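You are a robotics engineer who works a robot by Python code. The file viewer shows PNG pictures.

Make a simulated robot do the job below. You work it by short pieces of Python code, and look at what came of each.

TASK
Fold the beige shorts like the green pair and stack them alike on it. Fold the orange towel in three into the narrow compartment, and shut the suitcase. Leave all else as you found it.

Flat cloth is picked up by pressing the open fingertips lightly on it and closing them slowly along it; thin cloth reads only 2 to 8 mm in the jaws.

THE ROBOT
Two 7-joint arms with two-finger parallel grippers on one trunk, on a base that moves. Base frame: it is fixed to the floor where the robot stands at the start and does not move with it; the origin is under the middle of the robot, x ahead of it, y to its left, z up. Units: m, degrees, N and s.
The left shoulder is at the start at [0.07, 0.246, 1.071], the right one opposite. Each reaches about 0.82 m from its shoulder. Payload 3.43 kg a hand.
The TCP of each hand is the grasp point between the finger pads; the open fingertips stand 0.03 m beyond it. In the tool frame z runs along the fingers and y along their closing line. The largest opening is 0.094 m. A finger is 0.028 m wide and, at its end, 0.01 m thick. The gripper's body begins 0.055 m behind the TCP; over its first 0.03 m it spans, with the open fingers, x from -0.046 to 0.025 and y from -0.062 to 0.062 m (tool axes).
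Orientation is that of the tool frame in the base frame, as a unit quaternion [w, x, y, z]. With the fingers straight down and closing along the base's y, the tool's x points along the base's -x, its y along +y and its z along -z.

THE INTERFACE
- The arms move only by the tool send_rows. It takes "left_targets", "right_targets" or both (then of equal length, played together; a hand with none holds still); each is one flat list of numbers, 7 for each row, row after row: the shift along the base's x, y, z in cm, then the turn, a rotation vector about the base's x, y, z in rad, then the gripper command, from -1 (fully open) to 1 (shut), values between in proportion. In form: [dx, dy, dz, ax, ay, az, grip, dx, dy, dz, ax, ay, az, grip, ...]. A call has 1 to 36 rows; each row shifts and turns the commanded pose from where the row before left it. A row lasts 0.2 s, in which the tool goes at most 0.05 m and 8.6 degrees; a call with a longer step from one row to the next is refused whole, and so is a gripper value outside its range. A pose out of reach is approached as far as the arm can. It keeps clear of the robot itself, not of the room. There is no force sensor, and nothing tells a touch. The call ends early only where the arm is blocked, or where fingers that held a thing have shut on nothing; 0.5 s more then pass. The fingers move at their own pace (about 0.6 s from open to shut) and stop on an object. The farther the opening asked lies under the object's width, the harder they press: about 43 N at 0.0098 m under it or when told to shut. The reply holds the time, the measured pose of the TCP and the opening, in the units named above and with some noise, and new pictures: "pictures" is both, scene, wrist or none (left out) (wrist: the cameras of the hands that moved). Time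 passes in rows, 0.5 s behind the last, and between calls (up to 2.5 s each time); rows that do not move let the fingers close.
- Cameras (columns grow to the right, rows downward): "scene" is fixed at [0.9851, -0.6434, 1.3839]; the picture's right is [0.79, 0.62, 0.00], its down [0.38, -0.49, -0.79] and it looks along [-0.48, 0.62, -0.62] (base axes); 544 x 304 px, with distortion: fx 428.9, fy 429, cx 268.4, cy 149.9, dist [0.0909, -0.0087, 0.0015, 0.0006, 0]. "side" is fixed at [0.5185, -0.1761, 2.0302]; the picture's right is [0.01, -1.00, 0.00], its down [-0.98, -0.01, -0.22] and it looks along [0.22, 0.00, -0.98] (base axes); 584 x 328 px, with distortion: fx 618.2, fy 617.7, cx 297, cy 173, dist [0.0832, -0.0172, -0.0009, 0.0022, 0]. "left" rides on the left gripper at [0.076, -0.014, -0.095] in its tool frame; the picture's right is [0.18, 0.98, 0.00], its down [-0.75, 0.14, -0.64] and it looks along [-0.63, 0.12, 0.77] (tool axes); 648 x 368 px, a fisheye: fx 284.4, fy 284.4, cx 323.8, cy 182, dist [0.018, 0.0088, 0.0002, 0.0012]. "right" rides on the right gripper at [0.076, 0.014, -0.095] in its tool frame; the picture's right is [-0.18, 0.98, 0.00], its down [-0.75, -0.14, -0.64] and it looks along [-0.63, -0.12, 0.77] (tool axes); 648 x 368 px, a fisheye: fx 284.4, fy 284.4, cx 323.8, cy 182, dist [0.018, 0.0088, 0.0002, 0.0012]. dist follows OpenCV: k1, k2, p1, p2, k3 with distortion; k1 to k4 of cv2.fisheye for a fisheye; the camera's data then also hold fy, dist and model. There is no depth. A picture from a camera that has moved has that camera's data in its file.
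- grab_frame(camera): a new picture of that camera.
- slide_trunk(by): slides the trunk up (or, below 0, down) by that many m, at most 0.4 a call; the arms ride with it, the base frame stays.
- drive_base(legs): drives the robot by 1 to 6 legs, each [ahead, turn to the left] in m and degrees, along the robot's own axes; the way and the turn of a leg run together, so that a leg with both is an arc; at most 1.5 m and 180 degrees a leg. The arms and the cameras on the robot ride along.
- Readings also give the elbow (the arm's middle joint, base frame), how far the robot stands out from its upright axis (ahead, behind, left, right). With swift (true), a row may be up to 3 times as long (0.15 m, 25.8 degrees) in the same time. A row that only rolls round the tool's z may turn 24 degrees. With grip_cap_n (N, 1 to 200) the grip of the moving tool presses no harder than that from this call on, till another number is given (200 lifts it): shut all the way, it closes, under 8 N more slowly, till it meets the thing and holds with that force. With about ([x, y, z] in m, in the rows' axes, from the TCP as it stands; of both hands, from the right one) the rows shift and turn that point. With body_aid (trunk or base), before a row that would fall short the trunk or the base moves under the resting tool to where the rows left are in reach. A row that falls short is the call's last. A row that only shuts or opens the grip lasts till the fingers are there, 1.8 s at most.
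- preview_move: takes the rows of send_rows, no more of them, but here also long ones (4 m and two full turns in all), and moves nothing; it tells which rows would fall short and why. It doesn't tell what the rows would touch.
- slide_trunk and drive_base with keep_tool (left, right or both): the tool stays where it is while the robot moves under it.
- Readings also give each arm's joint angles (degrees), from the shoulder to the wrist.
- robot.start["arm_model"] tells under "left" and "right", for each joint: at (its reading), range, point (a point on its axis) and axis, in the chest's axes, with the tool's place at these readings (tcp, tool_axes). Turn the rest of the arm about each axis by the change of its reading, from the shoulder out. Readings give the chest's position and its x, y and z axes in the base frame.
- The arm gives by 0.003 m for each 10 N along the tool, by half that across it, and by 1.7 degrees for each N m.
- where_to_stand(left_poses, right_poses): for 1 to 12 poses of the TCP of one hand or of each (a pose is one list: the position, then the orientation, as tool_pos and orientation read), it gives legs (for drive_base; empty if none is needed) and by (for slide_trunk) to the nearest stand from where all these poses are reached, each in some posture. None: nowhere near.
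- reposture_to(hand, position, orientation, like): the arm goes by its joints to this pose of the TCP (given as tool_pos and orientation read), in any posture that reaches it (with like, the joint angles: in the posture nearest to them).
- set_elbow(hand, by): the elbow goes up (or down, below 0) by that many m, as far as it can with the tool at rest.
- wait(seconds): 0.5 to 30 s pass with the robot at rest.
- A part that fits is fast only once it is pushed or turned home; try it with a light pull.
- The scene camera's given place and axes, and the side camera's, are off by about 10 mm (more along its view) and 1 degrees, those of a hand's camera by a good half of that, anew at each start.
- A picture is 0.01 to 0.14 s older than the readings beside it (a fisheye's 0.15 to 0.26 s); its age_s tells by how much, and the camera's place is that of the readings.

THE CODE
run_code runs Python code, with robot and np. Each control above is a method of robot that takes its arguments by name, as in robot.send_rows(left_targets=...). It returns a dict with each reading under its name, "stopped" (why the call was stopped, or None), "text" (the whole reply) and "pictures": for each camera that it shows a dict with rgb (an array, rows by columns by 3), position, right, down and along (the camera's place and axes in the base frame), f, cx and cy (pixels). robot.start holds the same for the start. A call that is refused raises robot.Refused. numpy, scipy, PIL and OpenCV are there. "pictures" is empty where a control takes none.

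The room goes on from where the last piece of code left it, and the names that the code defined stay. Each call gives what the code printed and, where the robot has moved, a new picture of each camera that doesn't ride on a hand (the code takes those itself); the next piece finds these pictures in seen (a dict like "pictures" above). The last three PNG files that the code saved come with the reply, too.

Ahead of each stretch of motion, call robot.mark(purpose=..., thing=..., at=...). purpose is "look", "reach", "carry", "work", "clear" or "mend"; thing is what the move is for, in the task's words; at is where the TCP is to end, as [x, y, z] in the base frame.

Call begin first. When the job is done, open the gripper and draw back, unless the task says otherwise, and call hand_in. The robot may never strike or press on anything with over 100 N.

Request:
begin()

```text
The code runs in /workdir/runs/start0.
time: 0.0
left_tool_pos: [0.4677, 0.1207, 1.0]
left_orientation: [0.0, 0.0, 1.0, 0.0]
left_opening: 0.0939
left_joint angles: [152.3, 17.4, 34.9, 103.7, -10.7, -76.7, 63.1]
left_elbow: [0.222, 0.317, 1.309]
right_tool_pos: [0.388, -0.2981, 0.9124]
right_orientation: [0.001, 0.0, 1.0, -0.001]
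right_opening: 0.0939
right_joint angles: [162.9, -18.7, -16.7, 129.4, 46.5, -50.7, -23.6]
right_elbow: [0.178, -0.162, 1.327]
trunk travel left (down, up): [-0.651, 0.189]
robot x, y, heading: [0.0019, -0.0027, 0.1]
stands out: [0.53, 0.27, 0.39, 0.36]
chest position: [0.0001, 0.0001, 1.0708]
chest axes: [[1.0, 0.0, -0.0001], [0.0, 1.0, -0.0001], [0.0001, 0.0001, 1.0]]
at 0 s; pictures: scene, side
```

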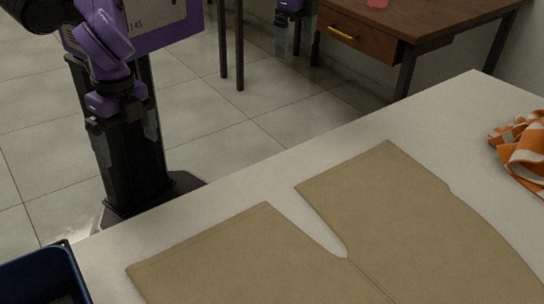

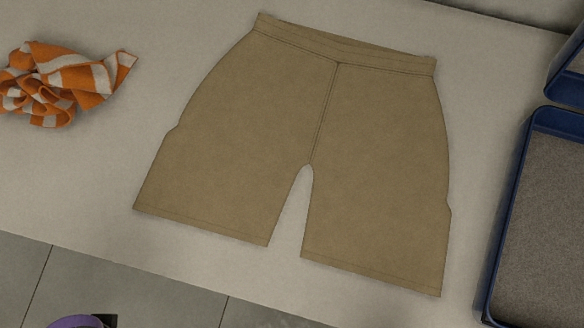

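```python
from PIL import Image
import cv2, json
print({k:(v if k not in('pictures','text') else None) for k,v in robot.start.items()})
def save(p,name,scale=2):
    im=Image.fromarray(p['rgb']); im=im.resize((im.width*scale,im.height*scale),Image.LANCZOS); im.save(name)
L0=robot.grab_frame(camera='left'); R0=robot.grab_frame(camera='right')
print(L0.keys()); 
for r,c in((L0,'left'),(R0,'right')):
    p=r['pictures'][c]; print({k:v for k,v in p.items() if k!='rgb'}); save(p,c+'.png')
save(robot.start['pictures']['side'],'side.png')
```

```text
{'stopped': None, 'text': None, 'time': 0.0, 'left_tool_pos': [0.4677, 0.1207, 1.0], 'left_orientation': [0.0, 0.0, 1.0, 0.0], 'left_opening': 0.0939, 'left_joint angles': [152.3, 17.4, 34.9, 103.7, -10.7, -76.7, 63.1], 'left_elbow': [0.222, 0.317, 1.309], 'right_tool_pos': [0.388, -0.2981, 0.9124], 'right_orientation': [0.001, 0.0, 1.0, -0.001], 'right_opening': 0.0939, 'right_joint angles': [162.9, -18.7, -16.7, 129.4, 46.5, -50.7, -23.6], 'right_elbow': [0.178, -0.162, 1.327], 'trunk travel left (down, up)': [-0.651, 0.189], 'robot x, y, heading': [0.0019, -0.0027, 0.1], 'stands out': [0.53, 0.27, 0.39, 0.36], 'chest position': [0.0001, 0.0001, 1.0708], 'chest axes': [[1.0, 0.0, -0.0001], [0.0, 1.0, -0.0001], [0.0001, 0.0001, 1.0]], 'pictures': None, 'arm_model': {'left': {'at': [152.3, 17.45, 34.91, 103.67, -10.65, -76.73, 63.13], 'range': [[-66.0, 170.0], [-23.0, 147.0], [-147.0, 147.0], [2.0, 144.0], [-164.0, 164.0], [-164.0, 164.0], [-172.0, 172.0]], 'point': [[0.0698, 0.177, 0.0001], [0.0698, 0.2462, 0.0001], [0.1084, 0.2722, 0.0735], [0.2221, 0.3168, 0.2379], [0.3131, 0.2573, 0.2154], [0.4674, 0.1205, 0.1194], [0.4674, 0.1205, 0.0644]], 'axis': [[0.0, -1.0, -0.0001], [-0.8854, 0.0, 0.4647], [-0.4434, -0.2998, -0.8447], [0.3924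, 0.7824, -0.4836], [-0.6783, 0.6013, 0.4223], [-0.7727, -0.391, 0.5001], [0.0, -0.0001, 1.0]], 'slides': [False, False, False, False, False, False, False], 'tcp': [0.4674, 0.1205, -0.0706], 'tool_axes': [[-1.0, 0.0006, 0.0], [0.0006, 1.0, 0.0001], [0.0, 0.0001, -1.0]]}, 'right': {'at': [162.93, -18.7, -16.73, 129.36, 46.53, -50.66, -23.57], 'range': [[-66.0, 170.0], [-23.0, 147.0], [-147.0, 147.0], [2.0, 144.0], [-164.0, 164.0], [-164.0, 164.0], [-172.0, 172.0]], 'point': [[0.0698, -0.1771, 0.0001], [0.0698, -0.2464, 0.0001], [0.094, -0.2185, 0.0787], [0.1783, -0.1616, 0.2565], [0.2615, -0.2037, 0.1962], [0.3872, -0.2979, 0.0317], [0.3874, -0.298, -0.0233]], 'axis': [[0.0, -1.0, -0.0001], [0.956, 0.0, -0.2935], [0.278, 0.3206, 0.9055], [0.185, 0.9072, -0.3779], [0.5526, -0.4141, -0.7233], [-0.3446, -0.7946, -0.4998], [0.0027, -0.0016, -1.0]], 'slides': [False, False, False, False, False, False, False], 'tcp': [0.3877, -0.2982, -0.1583], 'tool_axes': [[-1.0, -0.0003, -0.0027], [-0.0003, 1.0, -0.0016], [0.0027, -0.0016, -1.0]]}}}
dict_keys(['stopped', 'text', 'taken', 'pictures'])
{'position': array([0.3912, 0.1064, 1.0949]), 'right': array([-1.835e-01,  9.830e-01,  2.000e-04]), 'down': array([0.7536, 0.1407, 0.6421]), 'along': array([ 0.6312,  0.118 , -0.7666]), 'f': 284.4, 'cx': 323.8, 'cy': 182.0, 'fy': 284.4, 'dist': array([0.018 , 0.0088, 0.0002, 0.0012]), 'model': 'fisheye', 'age_s': 0.189}
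{'position': array([ 0.3111, -0.2843,  1.0071]), 'right': array([ 1.839e-01,  9.830e-01, -9.000e-04]), 'down': array([ 0.7519, -0.1401,  0.6443]), 'along': array([ 0.6331, -0.1192, -0.7648]), 'f': 284.4, 'cx': 323.8, 'cy': 182.0, 'fy': 284.4, 'dist': array([0.018 , 0.0088, 0.0002, 0.0012]), 'model': 'fisheye', 'age_s': 0.193}
at 0 s; pictures: left.png, right.png, side.png
```

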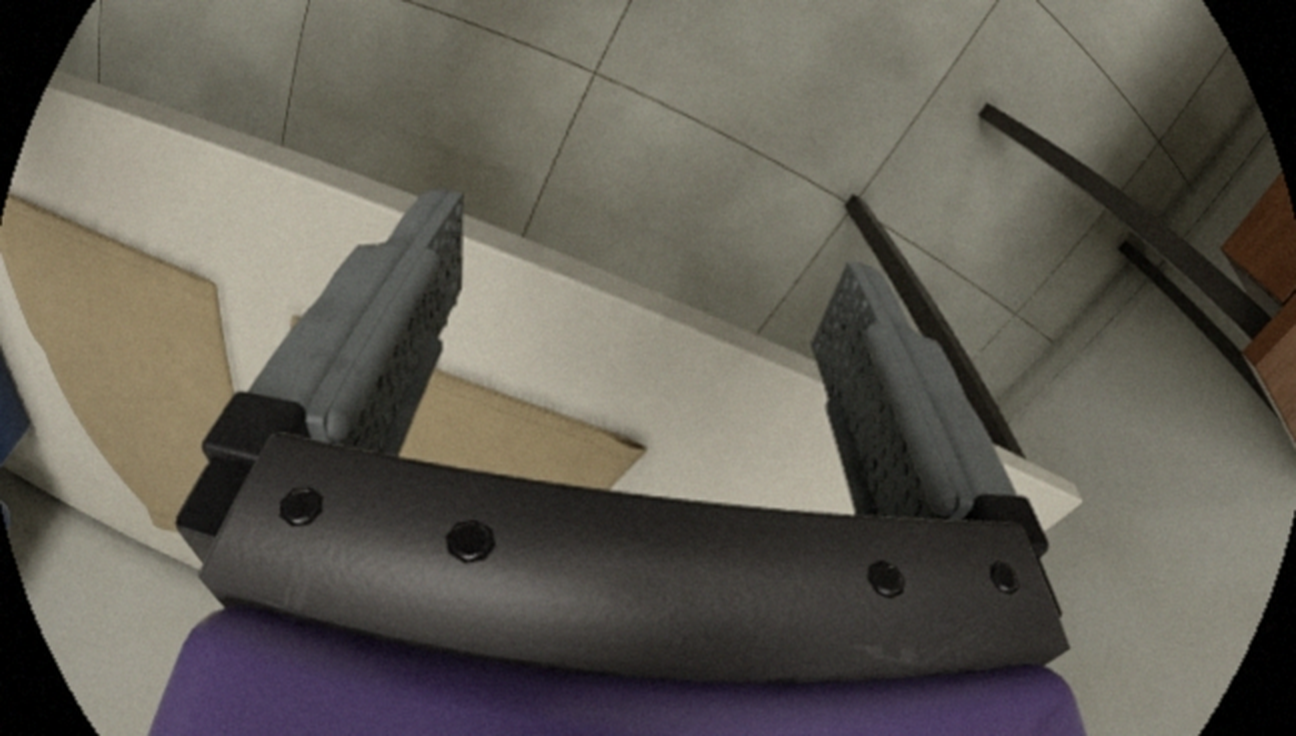

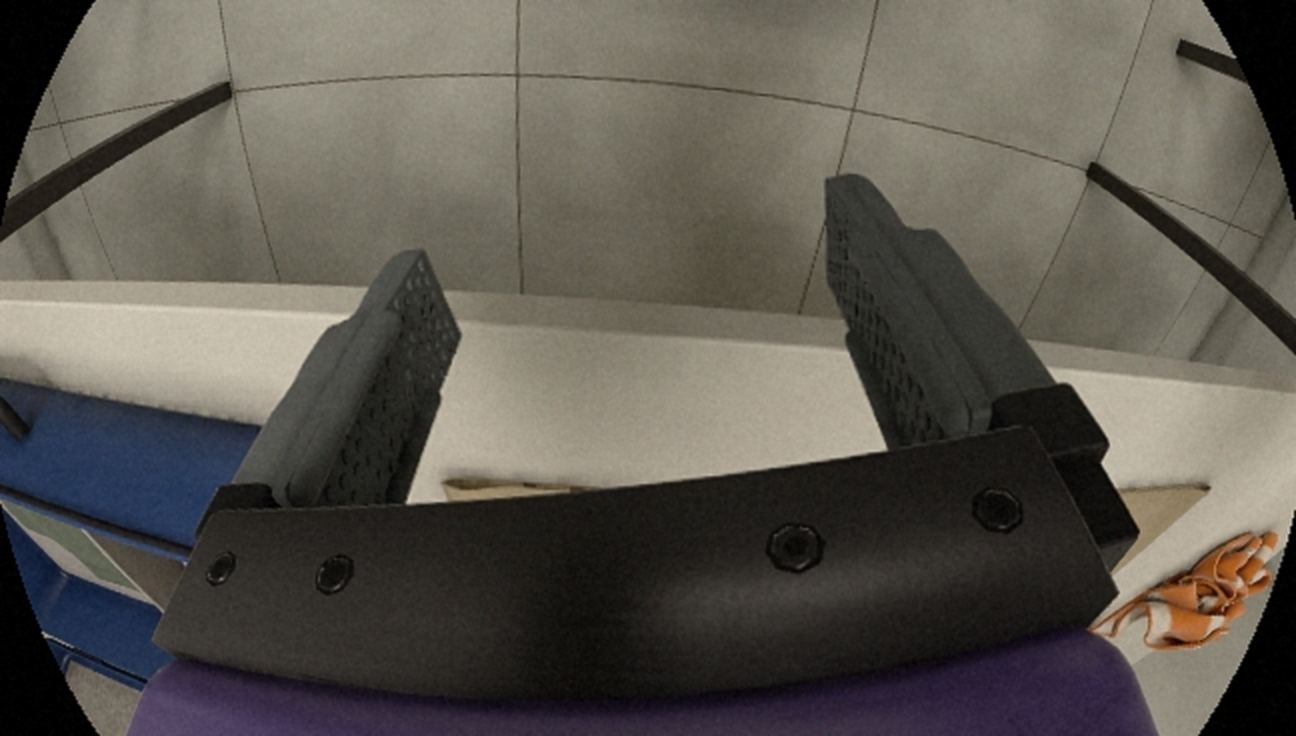

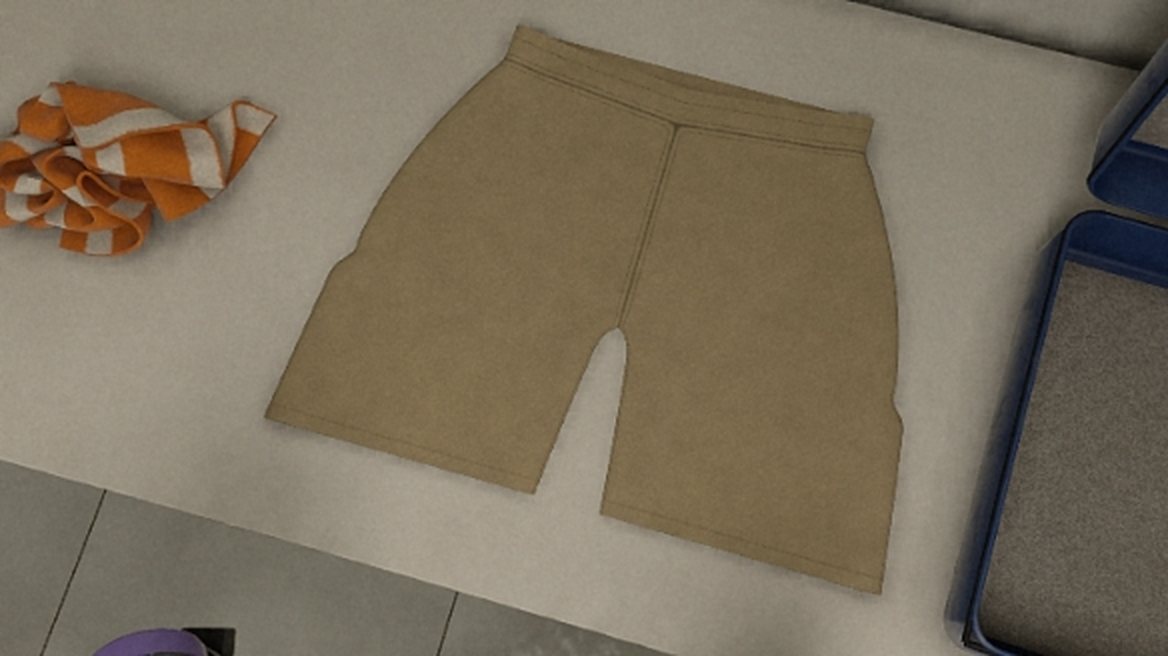

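```python
from scipy.spatial.transform import Rotation as Rot
S0=robot.start['pictures']
for c in S0: print(c,{k:v for k,v in S0[c].items() if k!='rgb'})
def Kof(p): return np.array([[p['f'],0,p['cx']],[0,p.get('fy',p['f']),p['cy']],[0,0,1.]])
def Rof(p):
    M=np.array([p['right'],p['down'],p['along']],float).T
    U,_,V=np.linalg.svd(M); return U@V
def ray(p,uv):
    uv=np.array(uv,float).reshape(-1,1,2)
    if p.get('model')=='fisheye': n=cv2.fisheye.undistortPoints(uv,Kof(p),np.array(p['dist'],float))
    else: n=cv2.undistortPoints(uv,Kof(p),np.array(p['dist'],float))
    n=n.reshape(-1,2); d=np.c_[n,np.ones(len(n))]@Rof(p).T
    return d/np.linalg.norm(d,axis=1,keepdims=True)
def onz(p,uv,z):
    d=ray(p,uv); o=np.array(p['position']); t=(z-o[2])/d[:,2]; return o+d*t[:,None]
def proj(p,X):
    X=np.array(X,float).reshape(-1,3); Xc=(X-np.array(p['position']))@Rof(p)
    if p.get('model')=='fisheye':
        r=np.hypot(Xc[:,0],Xc[:,1]); th=np.arctan2(r,Xc[:,2]); k=p['dist']
        td=th*(1+k[0]*th**2+k[1]*th**4+k[2]*th**6+k[3]*th**8); s=td/np.maximum(r,1e-9)
        return np.c_[p['f']*Xc[:,0]*s+p['cx'],p['fy']*Xc[:,1]*s+p['cy']]
    uv,_=cv2.projectPoints(Xc,np.zeros(3),np.zeros(3),Kof(p),np.array(p['dist'],float)); return uv.reshape(-1,2)
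def tri(obs):
    A=np.zeros((3,3));b=np.zeros(3);rs=[]
    for p,uv in obs:
        d=ray(p,uv)[0];o=np.array(p['position']);M=np.eye(3)-np.outer(d,d);A+=M;b+=M@o;rs.append((M,o))
    X=np.linalg.solve(A,b); return X,[round(float(np.linalg.norm(M@(X-o))),4) for M,o in rs]
np.set_printoptions(precision=4,suppress=True)
sd,sc=S0['side'],S0['scene']; l0=L0['pictures']['left']; r0=R0['pictures']['right']
pts={'Lout':((132.5,208),(387,139.5),(322,223)),'Lin':((267,246),(294,187),(146,158)),'Rin':((300.5,256.5),(266.5,201.5),(107,142)),'Rout':((440.5,296),(125,269),None),'crotch':((308.5,164),(347,258),None)}
for k,(a,b,c) in pts.items():
    print(k,tri([(sd,a),(sc,b)]), tri([(sd,a),(l0,c)]) if c else '', tri([(sc,b),(l0,c)]) if c else '')
save(sc,'scene.png')
```

```text
scene {'position': array([ 0.9851, -0.6434,  1.3839]), 'right': array([0.7877, 0.616 , 0.    ]), 'down': array([ 0.3815, -0.4879, -0.7851]), 'along': array([-0.4837,  0.6185, -0.6193]), 'f': 428.9, 'cx': 268.4, 'cy': 149.9, 'fy': 429.0, 'dist': array([ 0.0909, -0.0087,  0.0015,  0.0006,  0.    ]), 'model': 'radial', 'age_s': 0.062}
right {'position': array([ 0.3111, -0.2843,  1.0071]), 'right': array([ 1.839e-01,  9.830e-01, -9.000e-04]), 'down': array([ 0.7519, -0.1401,  0.6443]), 'along': array([ 0.6331, -0.1192, -0.7648]), 'f': 284.4, 'cx': 323.8, 'cy': 182.0, 'fy': 284.4, 'dist': array([0.018 , 0.0088, 0.0002, 0.0012]), 'model': 'fisheye', 'age_s': 0.193}
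left {'position': array([0.3912, 0.1064, 1.0949]), 'right': array([-1.835e-01,  9.830e-01,  2.000e-04]), 'down': array([0.7536, 0.1407, 0.6421]), 'along': array([ 0.6312,  0.118 , -0.7666]), 'f': 284.4, 'cx': 323.8, 'cy': 182.0, 'fy': 284.4, 'dist': array([0.018 , 0.0088, 0.0002, 0.0012]), 'model': 'fisheye', 'age_s': 0.189}
side {'position': array([ 0.5185, -0.1761,  2.0302]), 'right': array([ 0.0105, -0.9999,  0.    ]), 'down': array([-0.976 , -0.0102, -0.2175]), 'along': array([ 0.2175,  0.0023, -0.9761]), 'f': 618.2, 'cx': 297.0, 'cy': 173.0, 'fy': 617.7, 'dist': array([ 0.0832, -0.0172, -0.0009,  0.0022,  0.    ]), 'model': 'radial', 'age_s': 0.067}
Lout (array([0.7142, 0.1561, 0.7871]), [0.0058, 0.0058]) (array([0.7182, 0.1609, 0.7967]), [0.004, 0.004]) (array([0.7139, 0.1587, 0.792 ]), [0.0095, 0.0095])
Lin (array([ 0.6416, -0.1168,  0.796 ]), [0.0028, 0.0028]) (array([ 0.6447, -0.1144,  0.7899]), [0.0004, 0.0004]) (array([ 0.6399, -0.1137,  0.7929]), [0.0031, 0.0031])
Rin (array([ 0.6225, -0.183 ,  0.7958]), [0.0017, 0.0017]) (array([ 0.6241, -0.182 ,  0.7911]), [0.0001, 0.0001]) (array([ 0.6211, -0.1811,  0.7932]), [0.0017, 0.0017])
Rout (array([ 0.5504, -0.4503,  0.8161]), [0.0006, 0.0006])  
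crotch (array([ 0.81  , -0.199 ,  0.7925]), [0.0041, 0.0041])
at 0 s; pictures: scene.png
```

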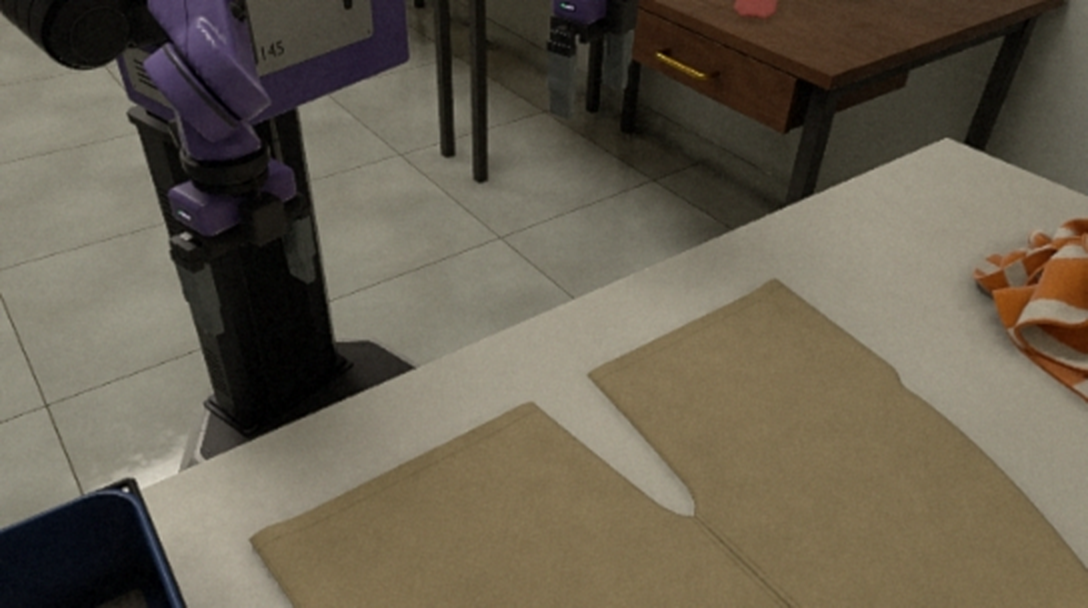

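```python
from PIL import ImageDraw
def topview(p,z,xr,yr,res=0.0015,grid=0.1,name=None,ang=0,org=(0,0)):
    # picture: up=+x, left=+y  (in a frame turned by ang about org)
    xs=np.arange(xr[1],xr[0],-res); ys=np.arange(yr[1],yr[0],-res)
    X,Y=np.meshgrid(xs,ys,indexing='ij'); c,s=np.cos(np.radians(ang)),np.sin(np.radians(ang))
    P=np.c_[org[0]+c*X.ravel()-s*Y.ravel(),org[1]+s*X.ravel()+c*Y.ravel(),np.full(X.size,z)]
    Xc=(P-np.array(p['position']))@Rof(p)
    if p.get('model')=='fisheye': uv=proj(p,P); bad=np.arctan2(np.hypot(Xc[:,0],Xc[:,1]),Xc[:,2])>1.3
    else:
        x=Xc[:,0]/Xc[:,2];y=Xc[:,1]/Xc[:,2];k1,k2,p1,p2,k3=p['dist'];r2=x*x+y*y;f=1+k1*r2+k2*r2**2+k3*r2**3
        uv=np.c_[p['f']*(x*f+2*p1*x*y+p2*(r2+2*x*x))+p['cx'],p['fy']*(y*f+p1*(r2+2*y*y)+2*p2*x*y)+p['cy']]; bad=(Xc[:,2]<0.01)|(r2>1.5)
    uv[bad]=-10
    im=cv2.remap(p['rgb'],uv[:,0].reshape(X.shape).astype('f4'),uv[:,1].reshape(X.shape).astype('f4'),cv2.INTER_CUBIC)
    im=Image.fromarray(im); d=ImageDraw.Draw(im,'RGBA')
    if grid:
        for gx in np.arange(np.ceil(xr[0]/grid)*grid,xr[1],grid):
            v=(xr[1]-gx)/res; d.line([(0,v),(im.width,v)],fill=(0,255,255,70)); d.text((2,v),'%.2f'%gx,fill=(255,255,0,255))
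        for gy in np.arange(np.ceil(yr[0]/grid)*grid,yr[1],grid):
            u=(yr[1]-gy)/res; d.line([(u,0),(u,im.height)],fill=(0,255,255,70)); d.text((u+2,2),'%.2f'%gy,fill=(255,255,0,255))
    if name: im.save(name)
    return im
topview(sd,0.79,(0.35,1.35),(-0.9,0.65),name='top.png')
def look(p,dirv,fov=60,size=(900,700),name=None,up=(0,0,1)):
    a=np.array(dirv,float);a/=np.linalg.norm(a);r=np.cross(a,up);r/=np.linalg.norm(r);dn=np.cross(a,r)
    f=size[0]/2/np.tan(np.radians(fov/2));u,v=np.meshgrid(np.arange(size[0])-size[0]/2,np.arange(size[1])-size[1]/2)
    P=np.array(p['position'])+a+u.reshape(-1,1)/f*r+v.reshape(-1,1)/f*dn
    uv=proj(p,P); im=cv2.remap(p['rgb'],uv[:,0].reshape(u.shape).astype('f4'),uv[:,1].reshape(u.shape).astype('f4'),cv2.INTER_CUBIC)
    if name: Image.fromarray(im).save(name)
    return dict(rgb=im,position=p['position'],right=r,down=dn,along=a,f=f,fy=f,cx=size[0]/2,cy=size[1]/2,dist=np.zeros(5),model='radial')
v=look(r0,[0.3,-0.4,-0.15],fov=70,name='v.png')
print(onz(sd,[(0,230),(227,296),(425,0),(570,35)],0.79))
print(onz(sc,[(70,245),(473,70),(543,105)],0.79))
```

```text
[[ 0.6725  0.415   0.79  ]
 [ 0.546  -0.0383  0.79  ]
 [ 1.1819 -0.4461  0.79  ]
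 [ 1.1001 -0.7471  0.79  ]]
[[ 0.415  -0.4673  0.79  ]
 [ 0.7532  0.5979  0.79  ]
 [ 0.9463  0.5115  0.79  ]]
at 0 s; pictures: top.png, v.png
```

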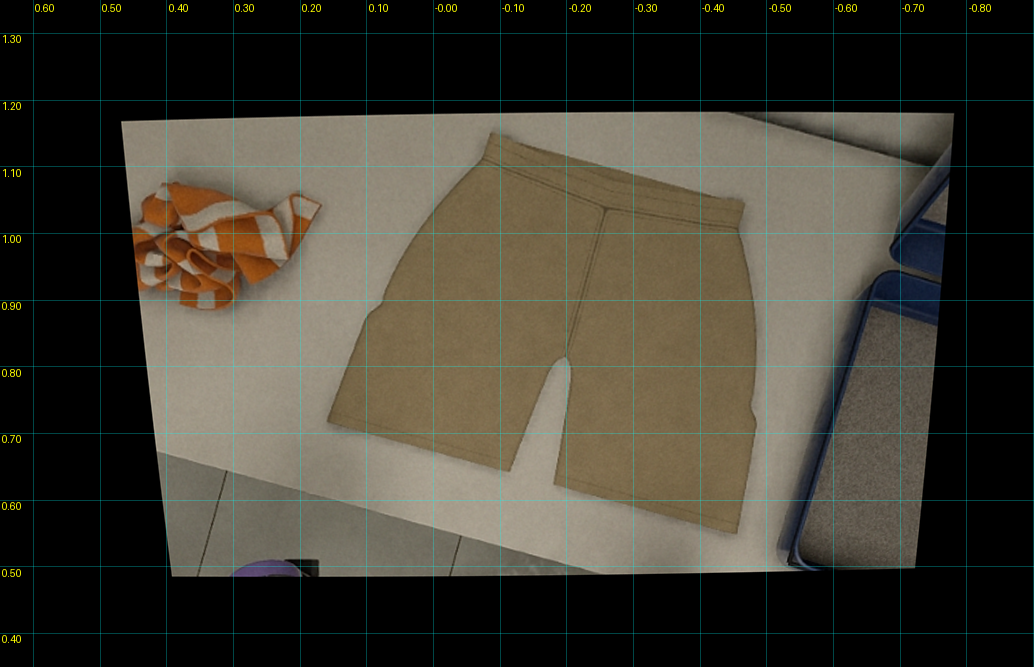

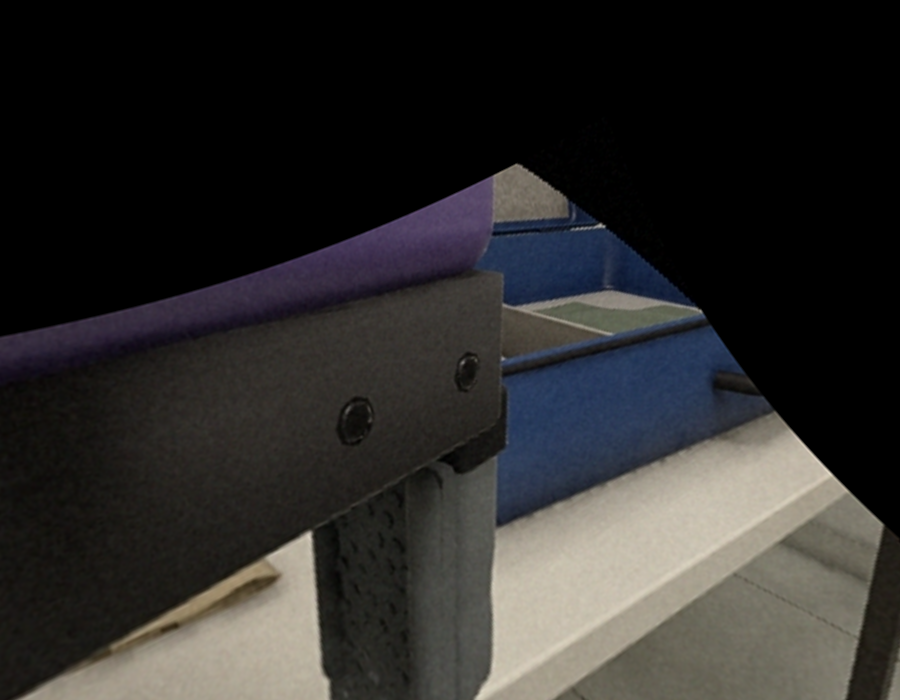

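```python
from scipy.spatial.transform import Slerp
def q2R(q): return Rot.from_quat([q[1],q[2],q[3],q[0]])
def R2q(R): q=R.as_quat(); return [float(q[3]),float(q[0]),float(q[1]),float(q[2])]
DOWN=q2R([0,0,1,0])
def Rz(a): return Rot.from_euler('z',a,degrees=True)
def Ry(a): return Rot.from_euler('y',a,degrees=True)
def Rx(a): return Rot.from_euler('x',a,degrees=True)
def ori(yaw,fwd=0,side=0): return Rz(yaw)*Ry(-fwd)*Rx(side)*DOWN   # fwd>0: fingers lean ahead; side>0: fingers lean to left
ST={'last':robot.start,'g':{'left':-1.,'right':-1.}}
def cur(h): r=ST['last']; return np.array(r[h+'_tool_pos']),q2R(r[h+'_orientation'])
def upd(r,show=True):
    if 'left_tool_pos' in r: ST['last']=r
    if show:
        print('t',r.get('time'),'stopped',r['stopped'],'base',r.get('robot x, y, heading'),'chest z',r['chest position'][2])
        for h in('left','right'): print(' ',h,r[h+'_tool_pos'],r[h+'_orientation'],'open',r[h+'_opening'],'J',r[h+'_joint angles'],'elb',r[h+'_elbow'])
    return r
def need(p0,R0,p1,R1,v=0.04,w=8.0):
    return int(max(1,np.ceil(np.linalg.norm(np.array(p1)-p0)/v-1e-6),np.ceil(np.degrees((R1*R0.inv()).magnitude())/w-1e-6)))
def seg(p0,R0,g0,p1,R1,g1,n):
    sl=Slerp([0,1],Rot.concatenate([R0,R1])); p1=np.array(p1,float)
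    return [(p0+(p1-p0)*t,sl(t),g0+(g1-g0)*t) for t in np.arange(1,n+1)/n]
def path(h,wps,v=0.04,w=8.0,start=None):
    p,R=cur(h) if start is None else start[:2]; g=ST['g'][h] if start is None else start[2]; out=[]
    for wp in wps:
        p1=p if wp[0] is None else np.array(wp[0],float); R1=R if wp[1] is None else wp[1]; g1=g if len(wp)<3 or wp[2] is None else wp[2]
        n=wp[3] if len(wp)>3 else need(p,R,p1,R1,v,w)
        out+=seg(p,R,g,p1,R1,g1,n); p,R,g=p1,R1,g1
    return out
def rows(h,poses,start=None):
    p,R=cur(h) if start is None else start[:2]; o=[]
    for p1,R1,g in poses:
        o+=list((p1-p)*100)+list((R1*R.inv()).as_rotvec())+[float(np.clip(g,-1,1))]; p,R=p1,R1
    return [float(x) for x in o]
def pad(a,n): return a+[a[-1]]*(n-len(a))
def pv(L=None,R=None):
    n=max(len(L or []),len(R or [])); kw={}
    st=int(np.ceil(n/36))
    def sub(a): a=pad(a,n); return a[::-1][::st][::-1]
    if L: kw['left_targets']=rows('left',sub(L))
    if R: kw['right_targets']=rows('right',sub(R))
    r=robot.preview_move(**kw); print('rows',n,r['text']); return r
def go(L=None,R=None,show=True,**k):
    n=max(len(L or []),len(R or []))
    if L: L=pad(L,n)
    if R: R=pad(R,n)
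    for i in range(0,n,36):
        kw={}
        if L: kw['left_targets']=rows('left',L[i:i+36])
        if R: kw['right_targets']=rows('right',R[i:i+36])
        r=robot.send_rows(**kw,**k); upd(r,show and (i+36>=n or r['stopped'] is not None))
        if L: ST['g']['left']=L[i:i+36][-1][2]
        if R: ST['g']['right']=R[i:i+36][-1][2]
        if r['stopped']: print('STOP',r['text']); break
    for h,a in(('left',L),('right',R)):
        if a and show: print('  err',h,cur(h)[0]-a[-1][0],round(np.degrees((cur(h)[1]*a[-1][1].inv()).magnitude()),1))
    return r
def cam(c,name=None,scale=2):
    p=robot.grab_frame(camera=c)['pictures'][c]
    if name: save(p,name,scale)
    return p
P=path('right',[([0.39,-0.42,1.08],ori(-20,5)),([0.40,-0.66,1.20],ori(-42,15))])
pv(R=P)
im=Image.fromarray(sc['rgb']).resize((1088,608)); d=ImageDraw.Draw(im)
for z in np.arange(0.2,1.1,0.1):
    for x,cc in((-0.1,'blue'),(0,'red'),(0.1,'green'),(0.2,'yellow')):
        u=proj(sc,[x,0,z])[0]*2+0.5; d.ellipse([u[0]-2,u[1]-2,u[0]+2,u[1]+2],fill=cc)
im.save('a.png')
```

```text
rows 13 every row is in reach
at 0 s; pictures: scene, side, a.png
```

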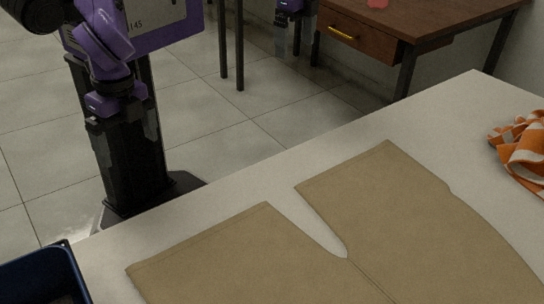

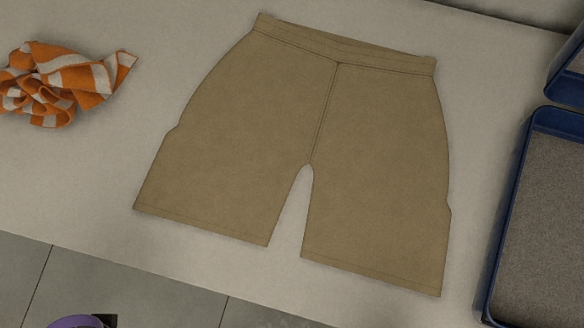

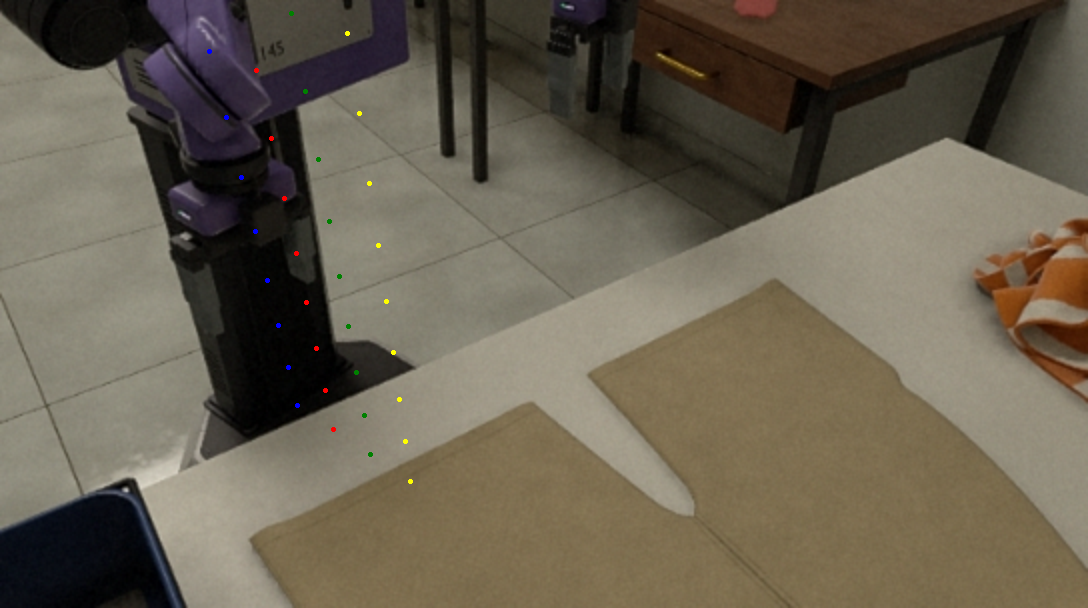

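```python
robot.mark(purpose='look',thing='green pair in the suitcase',at=[0.40,-0.66,1.20])
go(R=P)
r1=cam('right','right.png')
topview(r1,0.82,(0.4,1.4),(-1.4,-0.2),res=0.0012,ang=-15.6,name='top.png')
```

```text
t 3.4 stopped None base [0.0019, -0.0027, 0.1] chest z 1.0714
  left [0.4678, 0.1212, 0.9998] [0.0, 0.0, 1.0, 0.0] open 0.0939 J [152.2, 17.4, 34.9, 103.7, -10.7, -76.6, 63.1] elb [0.223, 0.317, 1.309]
  right [0.3989, -0.6592, 1.2003] [0.123, 0.353, 0.926, -0.045] open 0.0939 J [153.4, 13.4, -66.3, 59.1, 55.9, -100.6, 9.9] elb [0.204, -0.34, 1.312]
  err right [-0.0011  0.0008  0.0003] 0.4
at 3 s; pictures: scene, side, right.png, top.png
```

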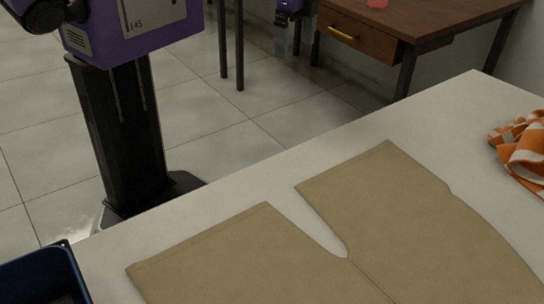

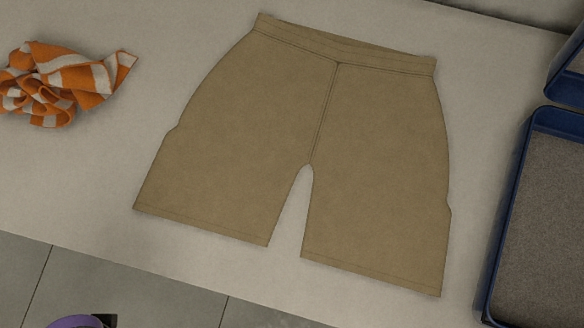

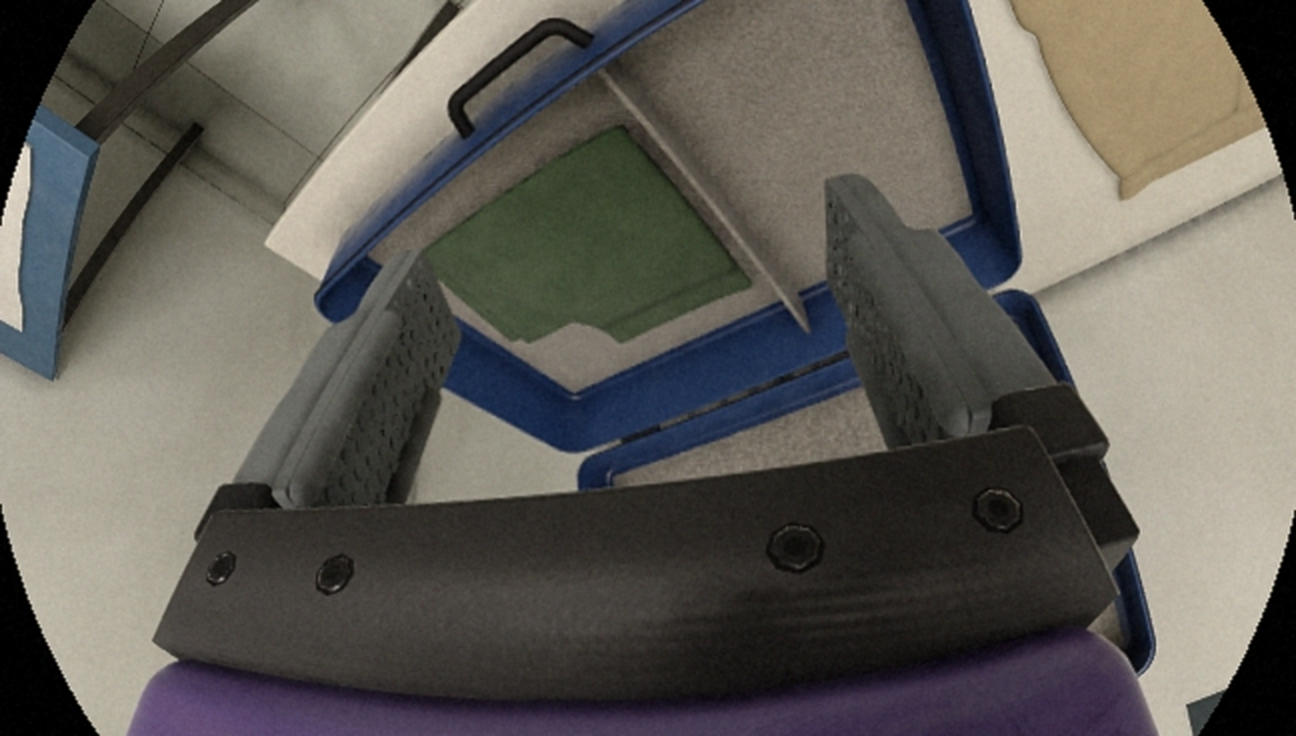

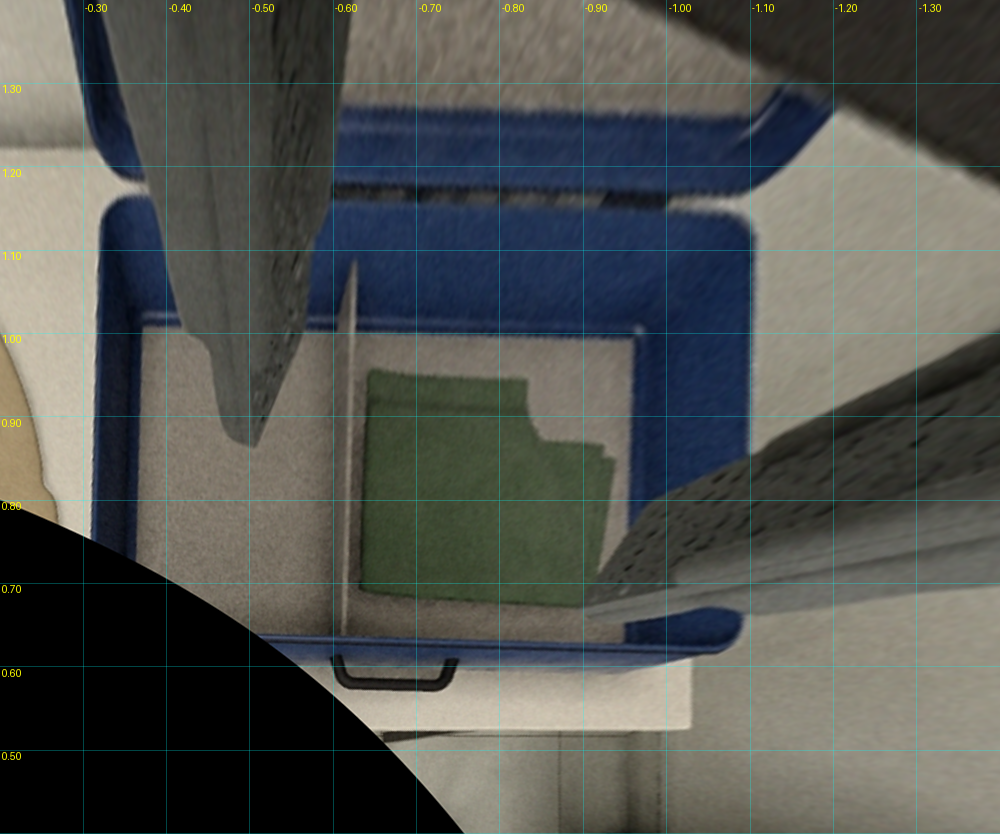

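```python
def camavg(c,n=8):
    ps=[cam(c) for _ in range(n)]; p=dict(ps[-1]); p['rgb']=np.mean([q['rgb'].astype(float) for q in ps],0).round().astype('u1')
    for k in('position','right','down','along'): p[k]=np.mean([q[k] for q in ps],0)
    return p
r1=camavg('right',12)
im=topview(r1,0.81,(0.62,1.04),(-1.0,-0.56),res=0.0005,ang=-15.6,grid=0)
a=np.array(im).astype(float); a=np.clip((a/255)**0.8*1.9*255-60,0,255).astype('u1'); Image.fromarray(a).save('a.png')
a=r1['rgb'][50:185,200:390].astype(float); a=np.clip((a-30)*3,0,255).astype('u1'); Image.fromarray(a).resize((190*6,135*6),Image.BICUBIC).save('b.png')
```

```text
at 3 s; pictures: a.png, b.png
```

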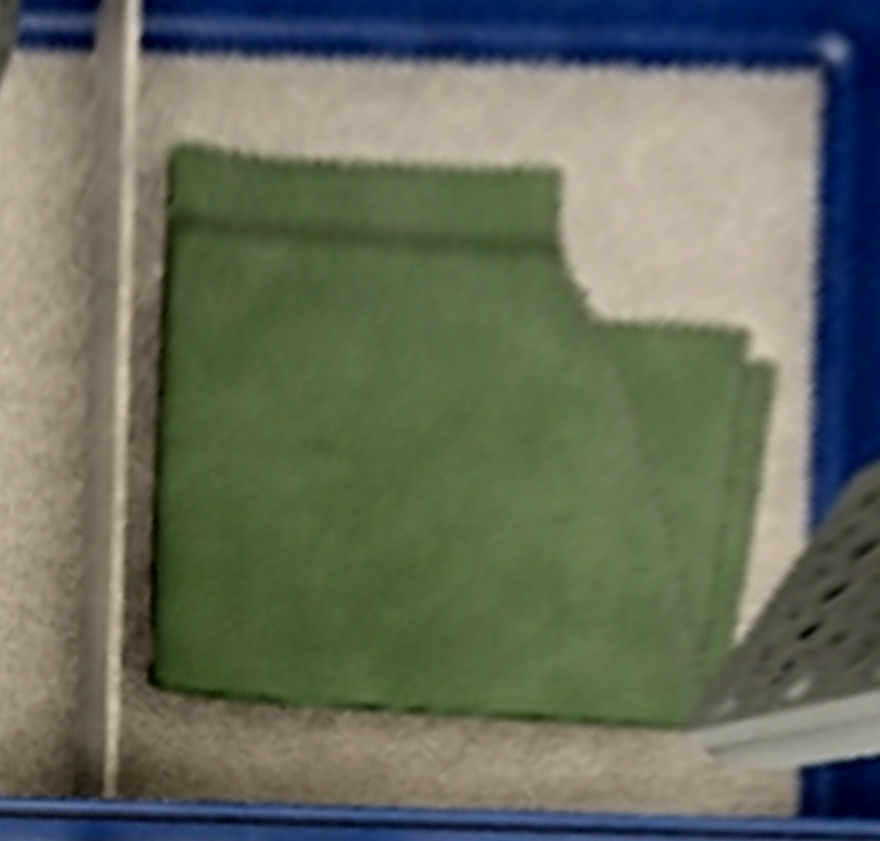

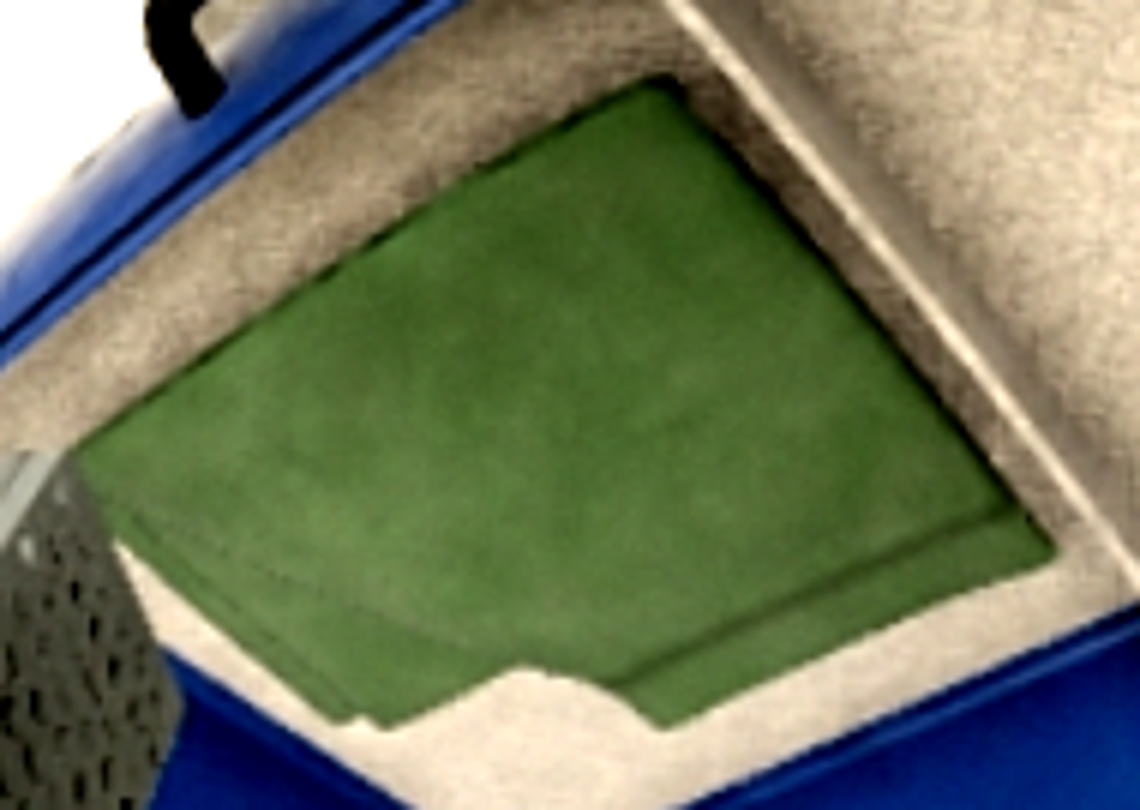

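```python
from scipy.optimize import least_squares
AM=robot.start['arm_model']
TA=-15.6; RT=Rz(TA)
def T2B(p): return RT.apply(np.array(p,float))
def B2T(p): return RT.inv().apply(np.array(p,float))
def _rod(a,t):
    K=np.array([[0,-a[2],a[1]],[a[2],0,-a[0]],[-a[1],a[0],0]]); return np.eye(3)+np.sin(t)*K+(1-np.cos(t))*K@K
AMn={h:dict(at=np.array(AM[h]['at']),pt=np.array(AM[h]['point']),ax=np.array([np.array(a)/np.linalg.norm(a) for a in AM[h]['axis']]),tcp=np.array(AM[h]['tcp']),T=np.array(AM[h]['tool_axes']).T,rg=np.array(AM[h]['range'])) for h in AM}
def fk(h,q):
    m=AMn[h];R=np.eye(3);t=np.zeros(3);P=[];A=[]
    for i in range(7):
        P.append(R@m['pt'][i]+t);A.append(R@m['ax'][i])
        Ri=_rod(m['ax'][i],np.radians(q[i]-m['at'][i])); t=R@(m['pt'][i]-Ri@m['pt'][i])+t; R=R@Ri
    return R@m['tcp']+t,R@m['T'],np.array(P),np.array(A)
def ik(h,p,R,q0,it=60,mar=3):
    m=AMn[h];q=np.array(q0,float);Rm=R.as_matrix()
    for _ in range(it):
        tp,TR,P,A=fk(h,q); e=np.r_[p-tp,0.2*Rot.from_matrix(Rm@TR.T).as_rotvec()]
        if np.linalg.norm(e)<3e-4: break
        J=np.vstack([np.cross(A,tp-P).T,0.2*A.T]); w=np.ones(7)
        for k in range(3):
            Jw=J*w; dq=w*(Jw.T@np.linalg.solve(Jw@Jw.T+1e-4*np.eye(6),e))
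            qn=q+np.degrees(dq); bad=((qn<m['rg'][:,0]+mar)&(dq<0))|((qn>m['rg'][:,1]-mar)&(dq>0))
            if not bad.any(): break
            w[bad]=0
        dq=np.degrees(dq); dq*=min(1,15/max(1e-9,np.abs(dq).max())); q=np.clip(q+dq,m['rg'][:,0]+mar,m['rg'][:,1]-mar)
    return q,np.linalg.norm(e),P
r=ST['last']; print(fk('right',r['right_joint angles'])[0]+np.array(r['chest position']),r['right_tool_pos'])
P_=fk('left',AM['left']['at'])[2]; print(np.linalg.norm(P_[3]-P_[1]),np.linalg.norm(P_[5]-P_[3]),np.linalg.norm(P_[5]-P_[1]))
for el in(2,10,20,30,144):
    q=np.array(AM['left']['at']);q[3]=el;P_=fk('left',q)[2];print(el,np.linalg.norm(P_[5]-P_[1]))
sda=camavg('side',8); sca=camavg('scene',8)
topview(sda,0.792,(0.5,1.3),(-0.5,0.8),res=0.001,ang=TA,name='top.png')
print(robot.where_to_stand(left_poses=[list(T2B([0.68,0.33,0.82]))+R2q(ori(TA)),list(T2B([0.68,-0.27,0.84]))+R2q(ori(TA))],right_poses=[list(T2B([1.11,0.21,0.82]))+R2q(ori(TA,30)),list(T2B([1.11,-0.155,0.84]))+R2q(ori(TA,30))])['text'])
```

```text
[ 0.3987 -0.6591  1.1999] [0.3989, -0.6592, 1.2003]
0.29108158650110455 0.3357797343497669 0.43372657285437327
2 0.6249701673215242
10 0.6268409514132792
20 0.6249070871711714
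30 0.6182418350632143
144 0.25293526755413015
legs: None
by: None
at 3 s; pictures: scene, side, top.png
```

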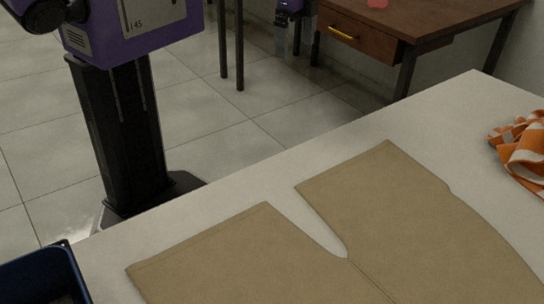

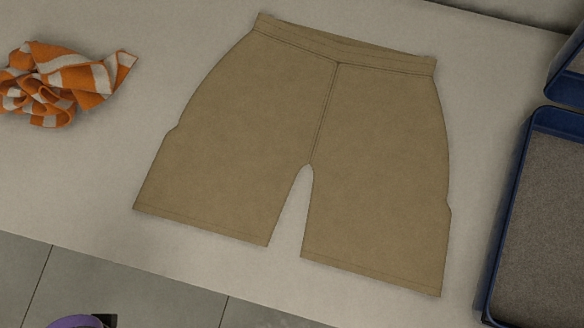

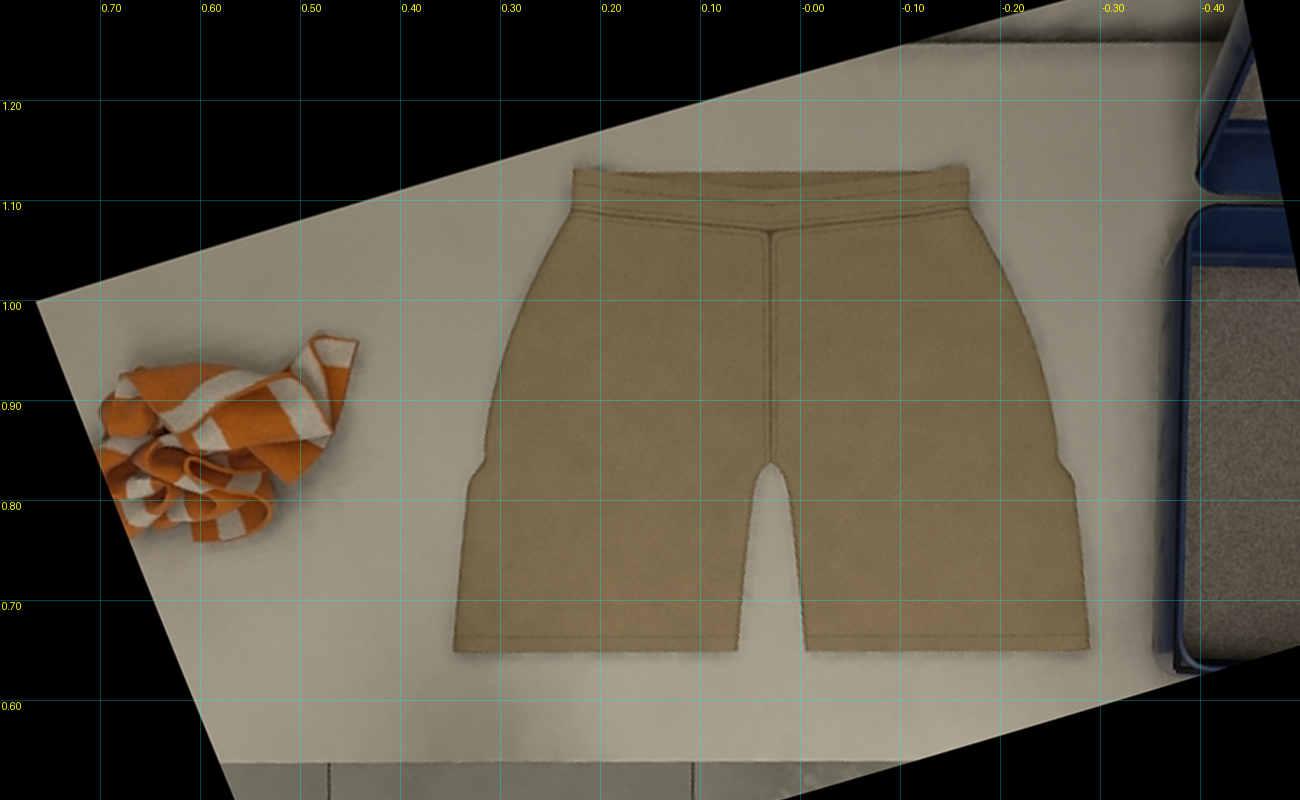

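```python
def segd(a,b,c,d,n=9):
    t=np.linspace(0,1,n)[:,None];A=a+(b-a)*t;B=c+(d-c)*t
    return np.linalg.norm(A[:,None]-B[None],axis=2).min()
def links(P,tp): return [(P[1],P[3]),(P[3],P[5]),(P[5],tp)]
def evalpath(base,zc,L,R,q0=None,verbose=False):
    # base=(u,v,heading) in table frame; L,R lists of (pos_table, Rot_table)
    Rb=Rz(base[2]);o=np.array([base[0],base[1],zc]);q={h:np.array(AM[h]['at']) for h in AM} if q0 is None else dict(q0)
    worst=0;cl=9;ch=9;out=[]
    for i in range(len(L or R)):
        lk={}
        for h,A in(('left',L),('right',R)):
            if not A: continue
            p=Rb.inv().apply(np.array(A[i][0])-o);q[h],e,P=ik(h,p,Rb.inv()*A[i][1],q[h]);worst=max(worst,e);lk[h]=links(P,p)
            if verbose: print(i,h,round(e,3),q[h].round(0),P[3].round(2))
        if len(lk)==2:
            c=min(segd(*a,*b) for a in lk['left'] for b in lk['right']);cl=min(cl,c)
            if verbose: print('   clear',round(c,3))
    return worst,cl
def arc(uv0,uv1,z0,z1,H,n):
    out=[]
    for t in np.linspace(0,np.pi,n):
        s=(1-np.cos(t))/2; out.append([uv0[0]+(uv1[0]-uv0[0])*s,uv0[1]+(uv1[1]-uv0[1])*s,z0+(z1-z0)*s+H*np.sin(t)])
    return out
hem=arc((0.685,0.33),(0.685,-0.275),0.82,0.84,0.19,7); wst=arc((1.105,0.21),(1.105,-0.155),0.82,0.84,0.12,7)
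res=[]
import itertools,time
t0=time.time()
for asg in(0,1):
  for bu,bv,hd,zc in itertools.product((0.36,0.41,0.46),(-0.05,0.03,0.11),(-10,0,10),(1.07,1.17)):
    near=[(p,ori(0,0)) for p in hem]; far=[(p,ori(0,35)) for p in wst]
    w,c=evalpath((bu,bv,hd),zc,*( (near,far) if asg==0 else (far,near)))
    res.append((round(w,3),round(c,3),asg,bu,bv,hd,zc))
print(time.time()-t0)
for r_ in sorted(res,key=lambda r:(max(r[0],0.002),-r[1]))[:20]: print(r_)
```

```text
14.392269134521484
(np.float64(0.092), np.float64(0.09), 1, 0.36, 0.11, -10, 1.07)
(np.float64(0.099), np.float64(0.063), 1, 0.36, 0.03, 0, 1.07)
(np.float64(0.107), np.float64(0.114), 1, 0.36, 0.11, -10, 1.17)
(np.float64(0.109), np.float64(0.075), 1, 0.41, 0.11, 0, 1.07)
(np.float64(0.111), np.float64(0.02), 1, 0.36, -0.05, 10, 1.07)
(np.float64(0.116), np.float64(0.09), 1, 0.41, 0.11, -10, 1.07)
(np.float64(0.118), np.float64(0.157), 0, 0.36, -0.05, 10, 1.07)
(np.float64(0.119), np.float64(0.167), 0, 0.41, -0.05, 10, 1.07)
(np.float64(0.122), np.float64(0.054), 1, 0.41, 0.03, 10, 1.07)
(np.float64(0.123), np.float64(0.086), 1, 0.46, 0.11, -10, 1.07)
(np.float64(0.123), np.float64(0.078), 1, 0.46, 0.03, 10, 1.07)
(np.float64(0.125), np.float64(0.109), 1, 0.41, 0.11, 0, 1.17)
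(np.float64(0.131), np.float64(0.147), 0, 0.41, -0.05, 10, 1.17)
(np.float64(0.135), np.float64(0.088), 1, 0.41, 0.03, 0, 1.07)
(np.float64(0.135), np.float64(0.081), 1, 0.41, 0.03, 10, 1.17)
(np.float64(0.136), np.float64(0.119), 0, 0.41, 0.03, 10, 1.07)
(np.float64(0.14), np.float64(0.129), 0, 0.41, 0.03, 10, 1.17)
(np.float64(0.14), np.float64(0.076), 1, 0.46, 0.11, 0, 1.07)
(np.float64(0.142), np.float64(0.09), 1, 0.46, 0.03, 0, 1.07)
(np.float64(0.144), np.float64(0.099), 1, 0.46, 0.11, 0, 1.17)
at 3 s; pictures: none, as the robot has not moved
```

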